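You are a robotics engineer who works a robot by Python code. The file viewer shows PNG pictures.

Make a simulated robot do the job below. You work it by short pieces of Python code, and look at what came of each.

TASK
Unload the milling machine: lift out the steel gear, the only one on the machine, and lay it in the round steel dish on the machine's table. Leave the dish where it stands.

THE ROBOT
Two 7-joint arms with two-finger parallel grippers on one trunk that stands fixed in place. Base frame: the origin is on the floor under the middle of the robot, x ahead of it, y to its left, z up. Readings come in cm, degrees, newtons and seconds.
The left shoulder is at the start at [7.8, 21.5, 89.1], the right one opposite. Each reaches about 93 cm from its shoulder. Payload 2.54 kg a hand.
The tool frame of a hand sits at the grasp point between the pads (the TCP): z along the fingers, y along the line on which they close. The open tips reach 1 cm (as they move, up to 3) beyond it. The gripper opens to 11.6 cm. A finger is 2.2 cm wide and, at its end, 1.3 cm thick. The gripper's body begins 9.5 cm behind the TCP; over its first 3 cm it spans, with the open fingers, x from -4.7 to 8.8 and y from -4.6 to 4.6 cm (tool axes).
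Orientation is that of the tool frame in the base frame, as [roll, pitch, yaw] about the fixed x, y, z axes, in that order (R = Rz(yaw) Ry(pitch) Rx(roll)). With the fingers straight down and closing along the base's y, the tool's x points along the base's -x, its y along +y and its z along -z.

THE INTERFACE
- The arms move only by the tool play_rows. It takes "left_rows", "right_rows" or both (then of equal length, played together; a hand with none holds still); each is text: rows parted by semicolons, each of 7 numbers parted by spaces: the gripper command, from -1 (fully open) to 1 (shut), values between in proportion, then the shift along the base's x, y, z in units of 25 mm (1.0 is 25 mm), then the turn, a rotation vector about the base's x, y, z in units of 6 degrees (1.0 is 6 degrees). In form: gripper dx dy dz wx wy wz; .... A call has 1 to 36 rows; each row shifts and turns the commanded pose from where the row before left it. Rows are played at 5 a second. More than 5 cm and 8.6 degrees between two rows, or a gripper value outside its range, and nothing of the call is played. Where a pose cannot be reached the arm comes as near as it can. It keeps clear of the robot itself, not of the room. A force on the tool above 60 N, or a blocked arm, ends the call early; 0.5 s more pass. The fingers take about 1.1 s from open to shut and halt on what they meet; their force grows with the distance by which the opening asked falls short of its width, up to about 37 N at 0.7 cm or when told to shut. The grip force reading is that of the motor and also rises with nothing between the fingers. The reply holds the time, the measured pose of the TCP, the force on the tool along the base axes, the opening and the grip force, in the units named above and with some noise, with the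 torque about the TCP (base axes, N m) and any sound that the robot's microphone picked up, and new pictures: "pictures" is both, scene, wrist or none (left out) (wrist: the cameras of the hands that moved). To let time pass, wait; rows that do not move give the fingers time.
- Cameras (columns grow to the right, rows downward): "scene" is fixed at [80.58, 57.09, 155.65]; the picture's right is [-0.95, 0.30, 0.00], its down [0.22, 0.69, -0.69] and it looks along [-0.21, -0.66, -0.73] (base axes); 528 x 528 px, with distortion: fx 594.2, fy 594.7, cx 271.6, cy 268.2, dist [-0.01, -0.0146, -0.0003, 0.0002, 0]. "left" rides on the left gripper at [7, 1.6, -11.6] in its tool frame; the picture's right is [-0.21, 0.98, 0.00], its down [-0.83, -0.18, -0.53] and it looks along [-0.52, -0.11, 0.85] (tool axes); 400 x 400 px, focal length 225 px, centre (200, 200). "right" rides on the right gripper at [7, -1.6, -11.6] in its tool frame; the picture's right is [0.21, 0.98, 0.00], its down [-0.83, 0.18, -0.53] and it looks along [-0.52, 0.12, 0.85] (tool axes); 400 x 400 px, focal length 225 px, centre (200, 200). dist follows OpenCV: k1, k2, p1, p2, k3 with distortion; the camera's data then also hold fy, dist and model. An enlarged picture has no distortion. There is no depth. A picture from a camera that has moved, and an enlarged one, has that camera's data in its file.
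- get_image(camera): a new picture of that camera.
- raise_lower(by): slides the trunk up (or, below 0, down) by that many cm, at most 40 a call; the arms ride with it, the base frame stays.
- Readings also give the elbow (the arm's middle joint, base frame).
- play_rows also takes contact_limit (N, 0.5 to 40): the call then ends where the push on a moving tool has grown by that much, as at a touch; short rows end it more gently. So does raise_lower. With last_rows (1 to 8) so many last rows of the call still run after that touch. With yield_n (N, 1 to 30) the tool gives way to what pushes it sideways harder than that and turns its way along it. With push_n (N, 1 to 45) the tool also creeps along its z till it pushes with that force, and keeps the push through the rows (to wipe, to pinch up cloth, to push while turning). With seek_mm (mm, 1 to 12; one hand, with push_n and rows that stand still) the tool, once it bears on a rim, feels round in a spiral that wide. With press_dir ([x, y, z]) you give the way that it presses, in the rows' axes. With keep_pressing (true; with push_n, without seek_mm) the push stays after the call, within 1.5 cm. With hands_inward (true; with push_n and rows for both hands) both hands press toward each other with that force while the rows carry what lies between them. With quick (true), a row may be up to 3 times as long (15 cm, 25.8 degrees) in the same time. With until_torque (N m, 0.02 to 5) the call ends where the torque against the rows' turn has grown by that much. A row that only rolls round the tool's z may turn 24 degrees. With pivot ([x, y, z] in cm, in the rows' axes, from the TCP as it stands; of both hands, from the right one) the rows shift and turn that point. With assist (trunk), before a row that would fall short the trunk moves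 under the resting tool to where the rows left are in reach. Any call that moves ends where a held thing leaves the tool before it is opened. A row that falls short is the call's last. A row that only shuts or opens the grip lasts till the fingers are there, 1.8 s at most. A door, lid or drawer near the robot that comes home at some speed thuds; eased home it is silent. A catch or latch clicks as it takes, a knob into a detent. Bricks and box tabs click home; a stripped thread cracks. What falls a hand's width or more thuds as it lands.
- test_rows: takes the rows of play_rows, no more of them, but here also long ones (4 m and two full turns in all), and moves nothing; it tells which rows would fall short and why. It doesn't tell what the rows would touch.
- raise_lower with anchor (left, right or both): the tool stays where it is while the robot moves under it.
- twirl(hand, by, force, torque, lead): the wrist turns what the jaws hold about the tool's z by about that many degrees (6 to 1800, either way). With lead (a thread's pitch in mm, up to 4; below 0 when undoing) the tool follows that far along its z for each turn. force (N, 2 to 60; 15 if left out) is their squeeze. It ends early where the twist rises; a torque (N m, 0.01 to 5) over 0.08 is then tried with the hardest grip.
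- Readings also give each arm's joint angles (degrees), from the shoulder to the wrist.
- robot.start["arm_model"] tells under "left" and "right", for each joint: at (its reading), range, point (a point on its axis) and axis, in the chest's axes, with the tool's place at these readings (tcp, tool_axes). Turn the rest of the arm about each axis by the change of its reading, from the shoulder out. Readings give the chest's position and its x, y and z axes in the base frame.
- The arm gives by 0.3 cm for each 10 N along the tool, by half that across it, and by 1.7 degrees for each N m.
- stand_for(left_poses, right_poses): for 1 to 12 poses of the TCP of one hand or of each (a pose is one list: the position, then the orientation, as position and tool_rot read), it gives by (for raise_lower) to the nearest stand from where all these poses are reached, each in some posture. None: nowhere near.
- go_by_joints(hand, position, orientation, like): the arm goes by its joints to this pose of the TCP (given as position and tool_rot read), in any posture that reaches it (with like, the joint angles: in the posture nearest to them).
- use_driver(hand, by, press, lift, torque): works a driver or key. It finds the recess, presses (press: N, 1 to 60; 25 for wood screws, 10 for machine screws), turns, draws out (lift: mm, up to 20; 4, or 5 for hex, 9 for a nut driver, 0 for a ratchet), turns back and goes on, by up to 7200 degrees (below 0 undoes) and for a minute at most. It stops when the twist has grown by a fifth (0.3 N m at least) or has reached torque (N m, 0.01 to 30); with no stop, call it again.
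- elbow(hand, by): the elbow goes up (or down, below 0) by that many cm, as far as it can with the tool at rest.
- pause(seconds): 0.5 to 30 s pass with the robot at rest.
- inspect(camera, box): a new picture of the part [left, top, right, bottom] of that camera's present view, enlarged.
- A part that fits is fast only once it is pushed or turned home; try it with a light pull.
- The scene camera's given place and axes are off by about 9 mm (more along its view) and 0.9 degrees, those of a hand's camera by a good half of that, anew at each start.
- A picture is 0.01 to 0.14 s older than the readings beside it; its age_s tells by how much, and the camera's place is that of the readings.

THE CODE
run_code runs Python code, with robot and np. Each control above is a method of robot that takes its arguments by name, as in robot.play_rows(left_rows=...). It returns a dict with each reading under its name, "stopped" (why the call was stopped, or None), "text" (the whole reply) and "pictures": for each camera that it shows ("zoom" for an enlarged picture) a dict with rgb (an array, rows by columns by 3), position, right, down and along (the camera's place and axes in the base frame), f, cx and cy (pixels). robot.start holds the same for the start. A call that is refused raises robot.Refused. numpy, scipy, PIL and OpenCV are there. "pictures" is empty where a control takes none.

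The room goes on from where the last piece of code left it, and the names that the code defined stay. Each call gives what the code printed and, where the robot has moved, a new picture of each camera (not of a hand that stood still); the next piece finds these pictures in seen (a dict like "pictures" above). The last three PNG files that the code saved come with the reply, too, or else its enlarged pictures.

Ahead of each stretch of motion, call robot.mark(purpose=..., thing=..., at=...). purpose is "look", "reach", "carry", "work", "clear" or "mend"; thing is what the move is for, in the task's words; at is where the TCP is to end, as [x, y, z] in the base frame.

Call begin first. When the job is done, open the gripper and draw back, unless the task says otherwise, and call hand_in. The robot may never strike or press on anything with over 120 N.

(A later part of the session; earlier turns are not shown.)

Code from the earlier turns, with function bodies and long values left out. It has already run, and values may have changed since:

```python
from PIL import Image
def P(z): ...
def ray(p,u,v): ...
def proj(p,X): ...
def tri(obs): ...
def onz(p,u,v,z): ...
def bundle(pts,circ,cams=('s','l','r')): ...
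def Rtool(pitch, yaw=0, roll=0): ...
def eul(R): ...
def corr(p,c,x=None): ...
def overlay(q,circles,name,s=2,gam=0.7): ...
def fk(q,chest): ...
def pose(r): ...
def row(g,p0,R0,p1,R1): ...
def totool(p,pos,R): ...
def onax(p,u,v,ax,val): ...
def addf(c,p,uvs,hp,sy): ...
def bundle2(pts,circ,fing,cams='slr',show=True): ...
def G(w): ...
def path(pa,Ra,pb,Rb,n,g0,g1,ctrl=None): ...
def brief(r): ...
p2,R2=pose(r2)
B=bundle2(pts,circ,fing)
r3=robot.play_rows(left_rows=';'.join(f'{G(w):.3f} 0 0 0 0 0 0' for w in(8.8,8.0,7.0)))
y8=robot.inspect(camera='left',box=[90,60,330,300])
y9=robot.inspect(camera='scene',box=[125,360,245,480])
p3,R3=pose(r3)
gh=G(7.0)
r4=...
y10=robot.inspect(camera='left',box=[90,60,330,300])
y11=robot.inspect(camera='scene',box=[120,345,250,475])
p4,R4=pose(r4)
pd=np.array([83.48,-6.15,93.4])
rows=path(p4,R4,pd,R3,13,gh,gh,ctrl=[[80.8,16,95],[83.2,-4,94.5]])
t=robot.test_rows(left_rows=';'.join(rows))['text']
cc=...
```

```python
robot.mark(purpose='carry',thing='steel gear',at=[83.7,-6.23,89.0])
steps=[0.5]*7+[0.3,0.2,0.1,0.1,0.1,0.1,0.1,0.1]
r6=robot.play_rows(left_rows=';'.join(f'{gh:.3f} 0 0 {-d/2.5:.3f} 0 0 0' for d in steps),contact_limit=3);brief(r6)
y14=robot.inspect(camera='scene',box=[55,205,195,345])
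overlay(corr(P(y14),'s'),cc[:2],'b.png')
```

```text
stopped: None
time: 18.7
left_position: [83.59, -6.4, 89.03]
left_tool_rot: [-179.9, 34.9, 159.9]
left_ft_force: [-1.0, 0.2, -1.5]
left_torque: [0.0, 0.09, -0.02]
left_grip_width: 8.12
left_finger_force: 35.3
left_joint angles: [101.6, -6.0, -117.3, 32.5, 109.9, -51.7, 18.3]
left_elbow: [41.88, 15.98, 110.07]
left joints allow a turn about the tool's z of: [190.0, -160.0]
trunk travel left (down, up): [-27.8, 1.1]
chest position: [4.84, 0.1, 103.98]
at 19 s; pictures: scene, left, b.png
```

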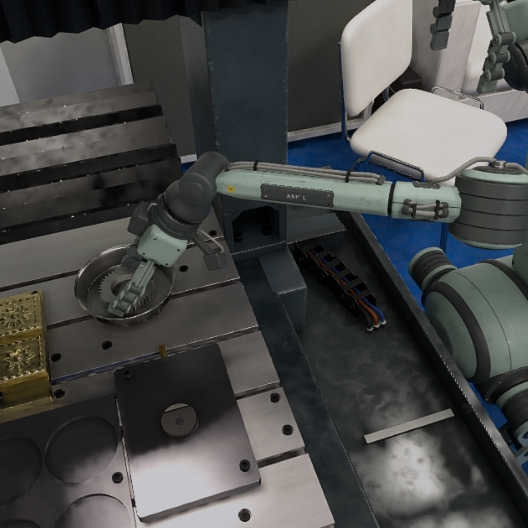

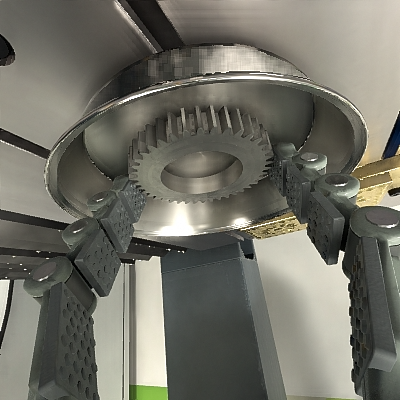

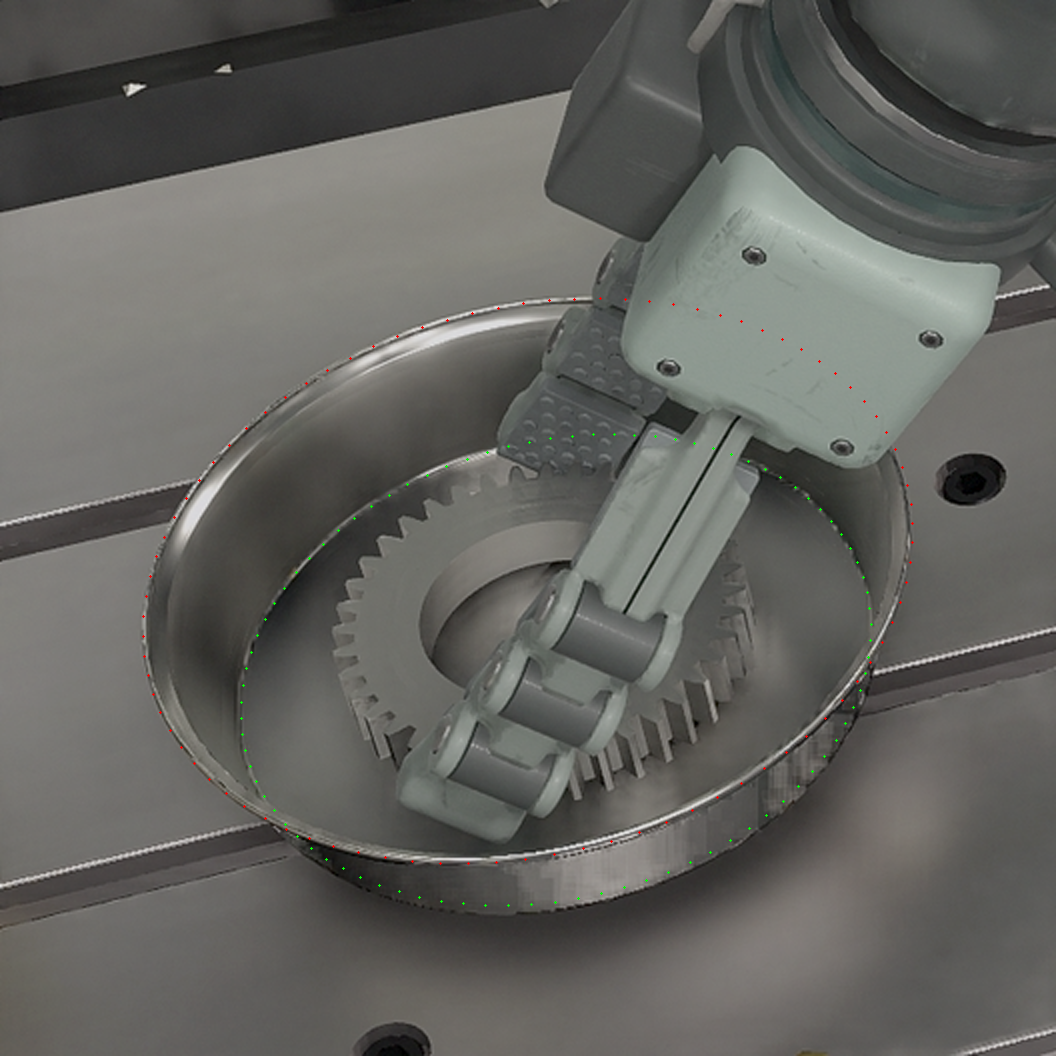

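```python
r7=robot.pause(seconds=0.5);brief(r7)
y15=robot.inspect(camera='left',box=[40,20,370,350])
Image.fromarray(P(y15)['rgb']).resize((1000,1000),Image.LANCZOS).save('a.png')
```

```text
stopped: None
time: 19.2
left_position: [83.59, -6.41, 89.02]
left_tool_rot: [179.9, 34.7, 159.9]
left_ft_force: [0.0, -0.2, -1.4]
left_mean force: [-0.04, 0.44, -0.41]
left_torque: [0.04, 0.12, 0.0]
left_grip_width: 8.12
left_finger_force: 35.3
left_joint angles: [101.6, -6.1, -117.2, 32.4, 109.9, -51.8, 18.2]
left_elbow: [41.99, 15.77, 110.04]
trunk travel left (down, up): [-27.8, 1.1]
chest position: [4.84, 0.1, 103.98]
at 19 s; pictures: scene, a.png
```

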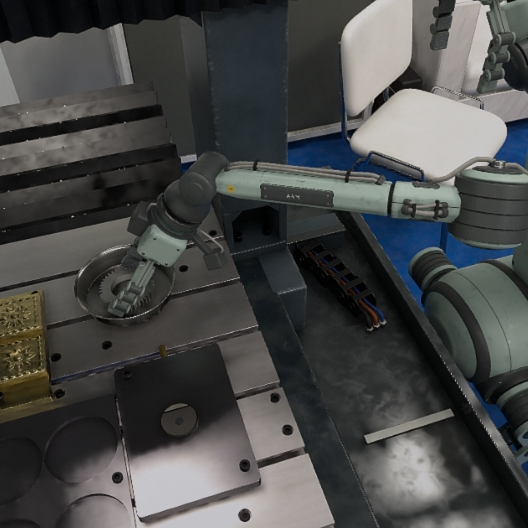

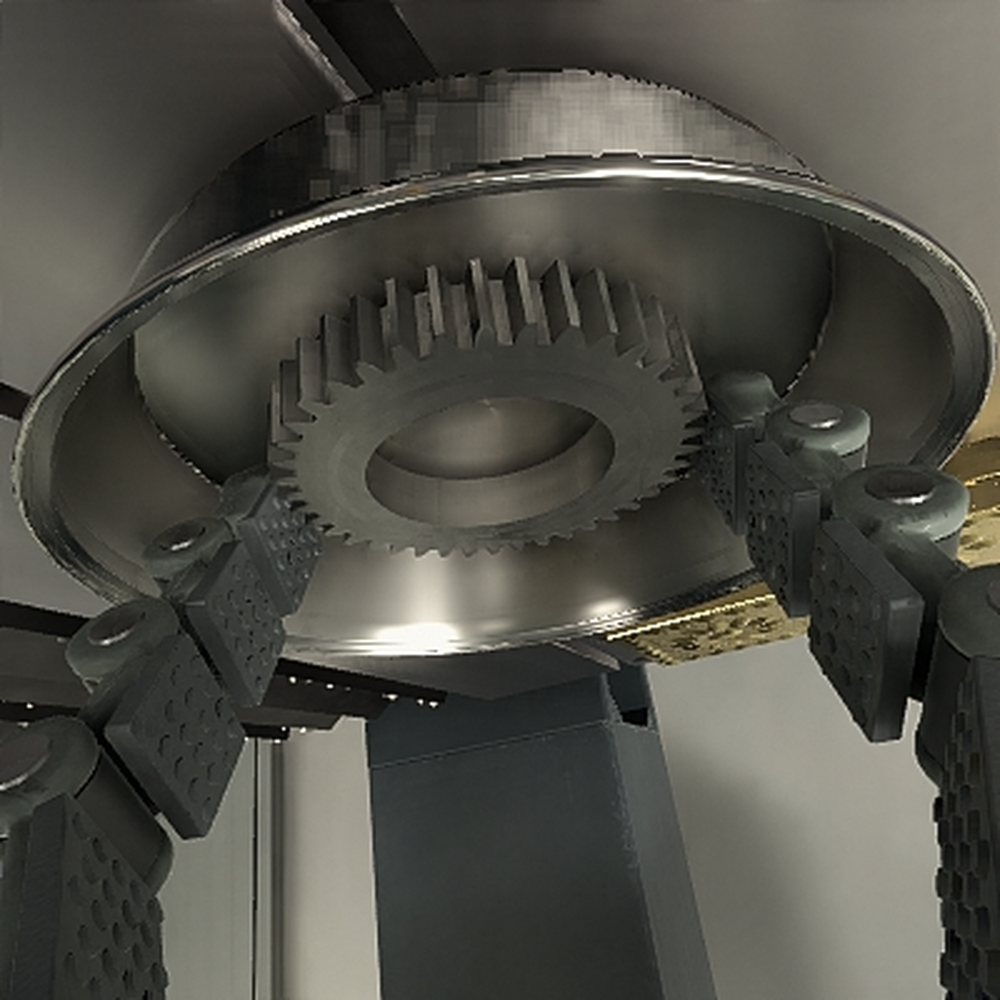

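```python
robot.mark(purpose='clear',thing='steel gear',at=[66,6,102])
go=G(8.8)
r8=robot.play_rows(left_rows=f'{go:.3f} 0 0 0 0 0 0');brief(r8)
y16=robot.inspect(camera='scene',box=[55,205,195,345])
overlay(corr(P(y16),'s'),cc[:2],'b.png')
```

```text
stopped: None
time: 20.0
left_position: [83.51, -6.27, 89.04]
left_tool_rot: [180.0, 34.8, 160.2]
left_ft_force: [1.6, -0.7, 0.1]
left_mean force: [0.86, 0.34, 0.47]
left_torque: [0.01, 0.02, -0.01]
left_grip_width: 8.73
left_finger_force: 0.1
left_joint angles: [101.5, -6.2, -117.4, 32.3, 109.7, -51.8, 18.9]
left_elbow: [42.05, 15.95, 109.65]
left joints allow a turn about the tool's z of: [190.0, -160.0]
trunk travel left (down, up): [-27.8, 1.1]
chest position: [4.83, 0.1, 103.98]
at 20 s; pictures: scene, left, b.png
```

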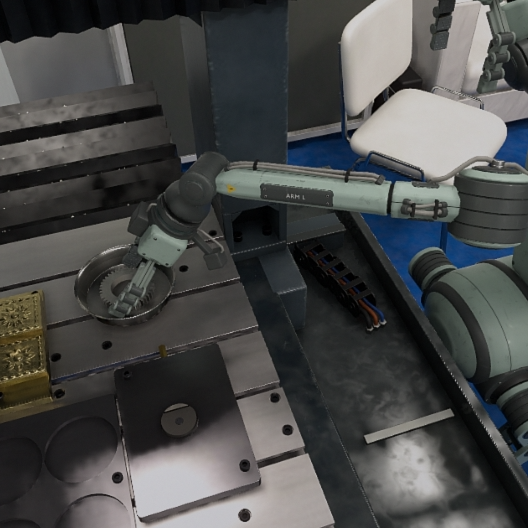

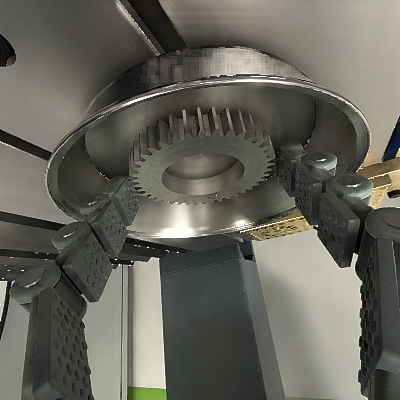

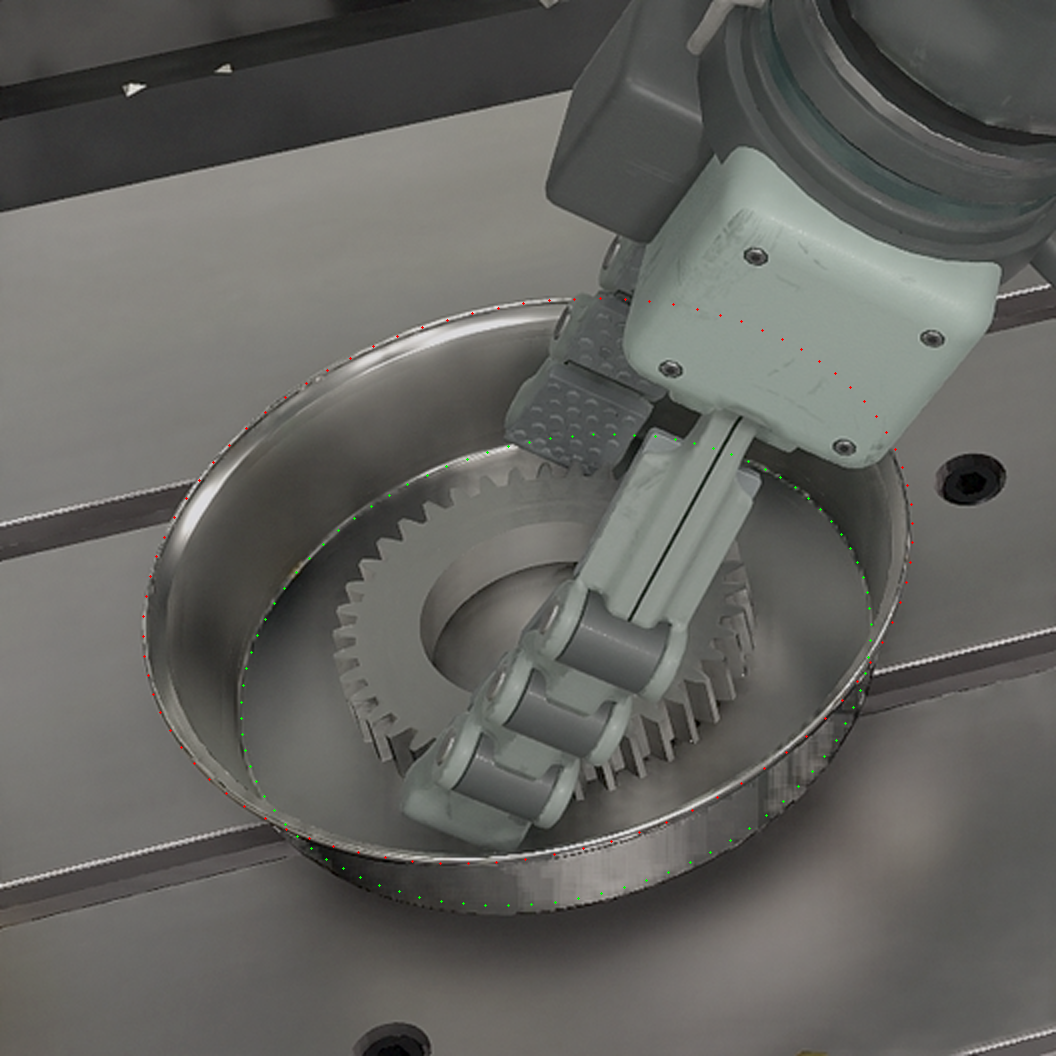

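```python
p8,R8=pose(r8)
pe=[65,8,101]
rows=path(p8,R8,pe,R8,15,go,go,ctrl=[p8+[0,0,5],p8+[-1,0.4,11]])
out=[];pp=p8.copy()
for s_ in rows:
    v=s_.split();g=go if pp[2]<93.5 else -1
    pp=pp+2.5*np.array(v[1:4],float);print(pp.round(1),round(g,2))
    out.append(' '.join([f'{g:.3f}']+v[1:]))
t=robot.test_rows(left_rows=';'.join(out))['text'];print(t)
if 'every row' in t:
    robot.mark(purpose='clear',thing='steel gear',at=pe)
    r9=robot.play_rows(left_rows=';'.join(out));brief(r9)
    y17=robot.inspect(camera='scene',box=[55,205,195,345])
    overlay(corr(P(y17),'s'),cc[:1],'b.png')
```

```text
[83.5 -6.3 89.2] -0.52
[83.5 -6.3 89.7] -0.52
[83.5 -6.2 90.5] -0.52
[83.4 -6.2 91.6] -0.52
[83.1 -6.  92.9] -0.52
[82.5 -5.6 94.3] -0.52
[81.5 -4.9 95.8] -1
[80.  -3.7 97.2] -1
[77.9 -2.1 98.4] -1
[75.3 -0.1 99.4] -1
[ 72.4   2.2 100.1] -1
[ 69.6   4.4 100.6] -1
[ 67.2   6.3 100.8] -1
[ 65.6   7.6 101. ] -1
[ 65.   8. 101.] -1
every row is in reach
stopped: None
time: 23.5
left_position: [64.96, 7.85, 100.82]
left_tool_rot: [179.8, 34.9, 160.0]
left_ft_force: [-0.8, -0.3, 0.0]
left_torque: [-0.02, -0.01, -0.01]
left_grip_width: 11.56
left_finger_force: 0.1
left_joint angles: [134.3, 31.4, -123.1, 98.4, 102.6, -52.0, 42.6]
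left_elbow: [30.74, 38.07, 124.9]
left joints allow a turn about the tool's z of: [210.0, -140.0]
trunk travel left (down, up): [-27.8, 1.1]
chest position: [4.89, -0.08, 104.11]
at 23 s; pictures: scene, left, b.png
```

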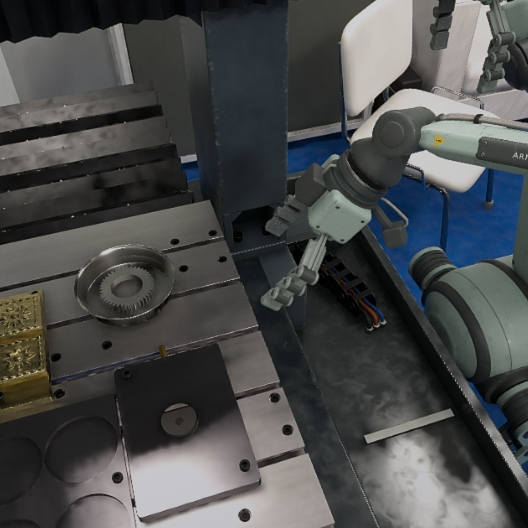

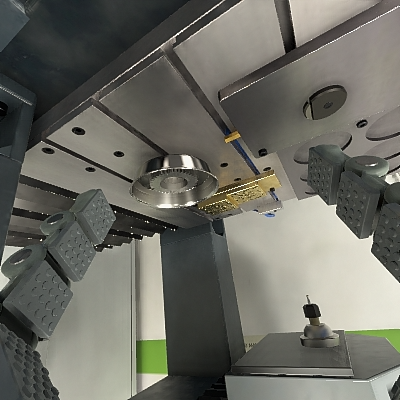

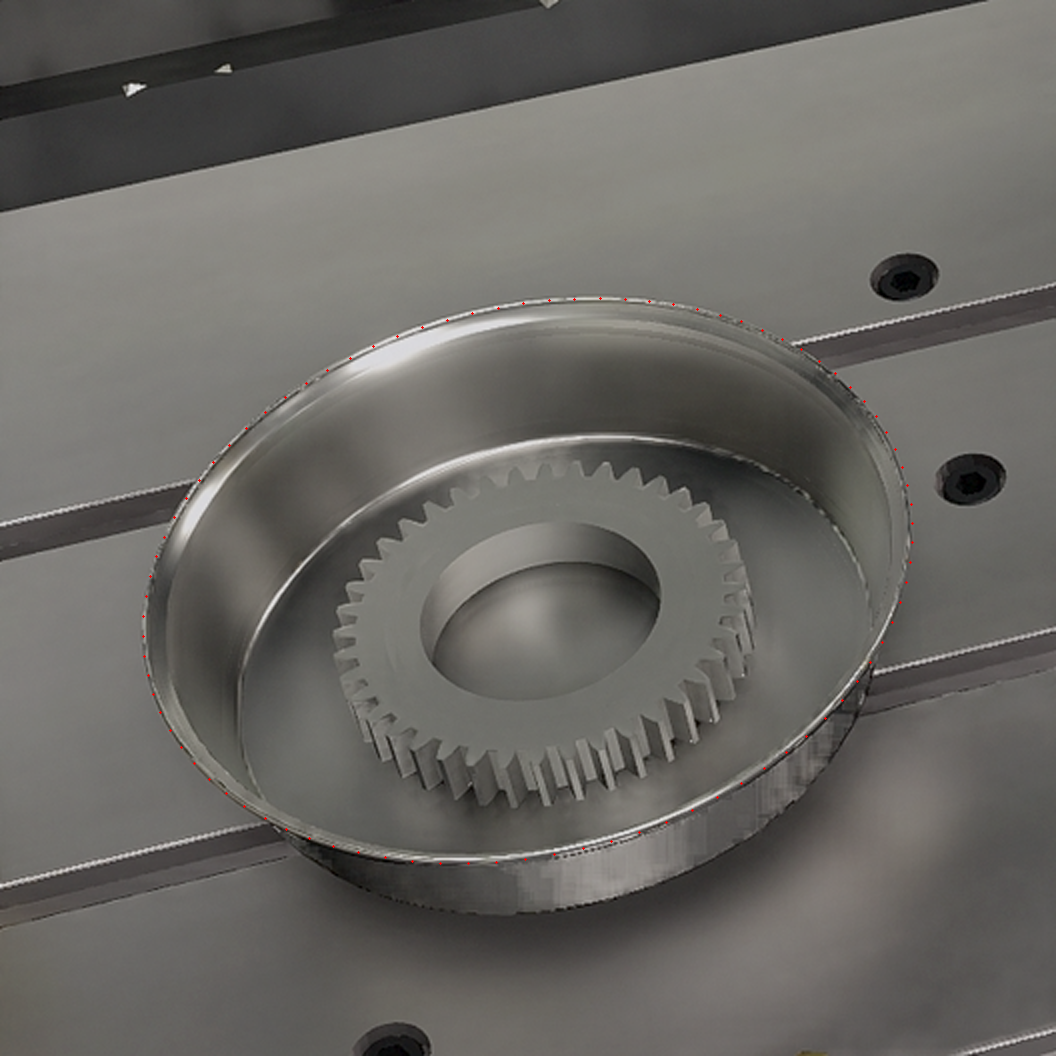

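Request:
hand_in()

```text
Handed in.
```

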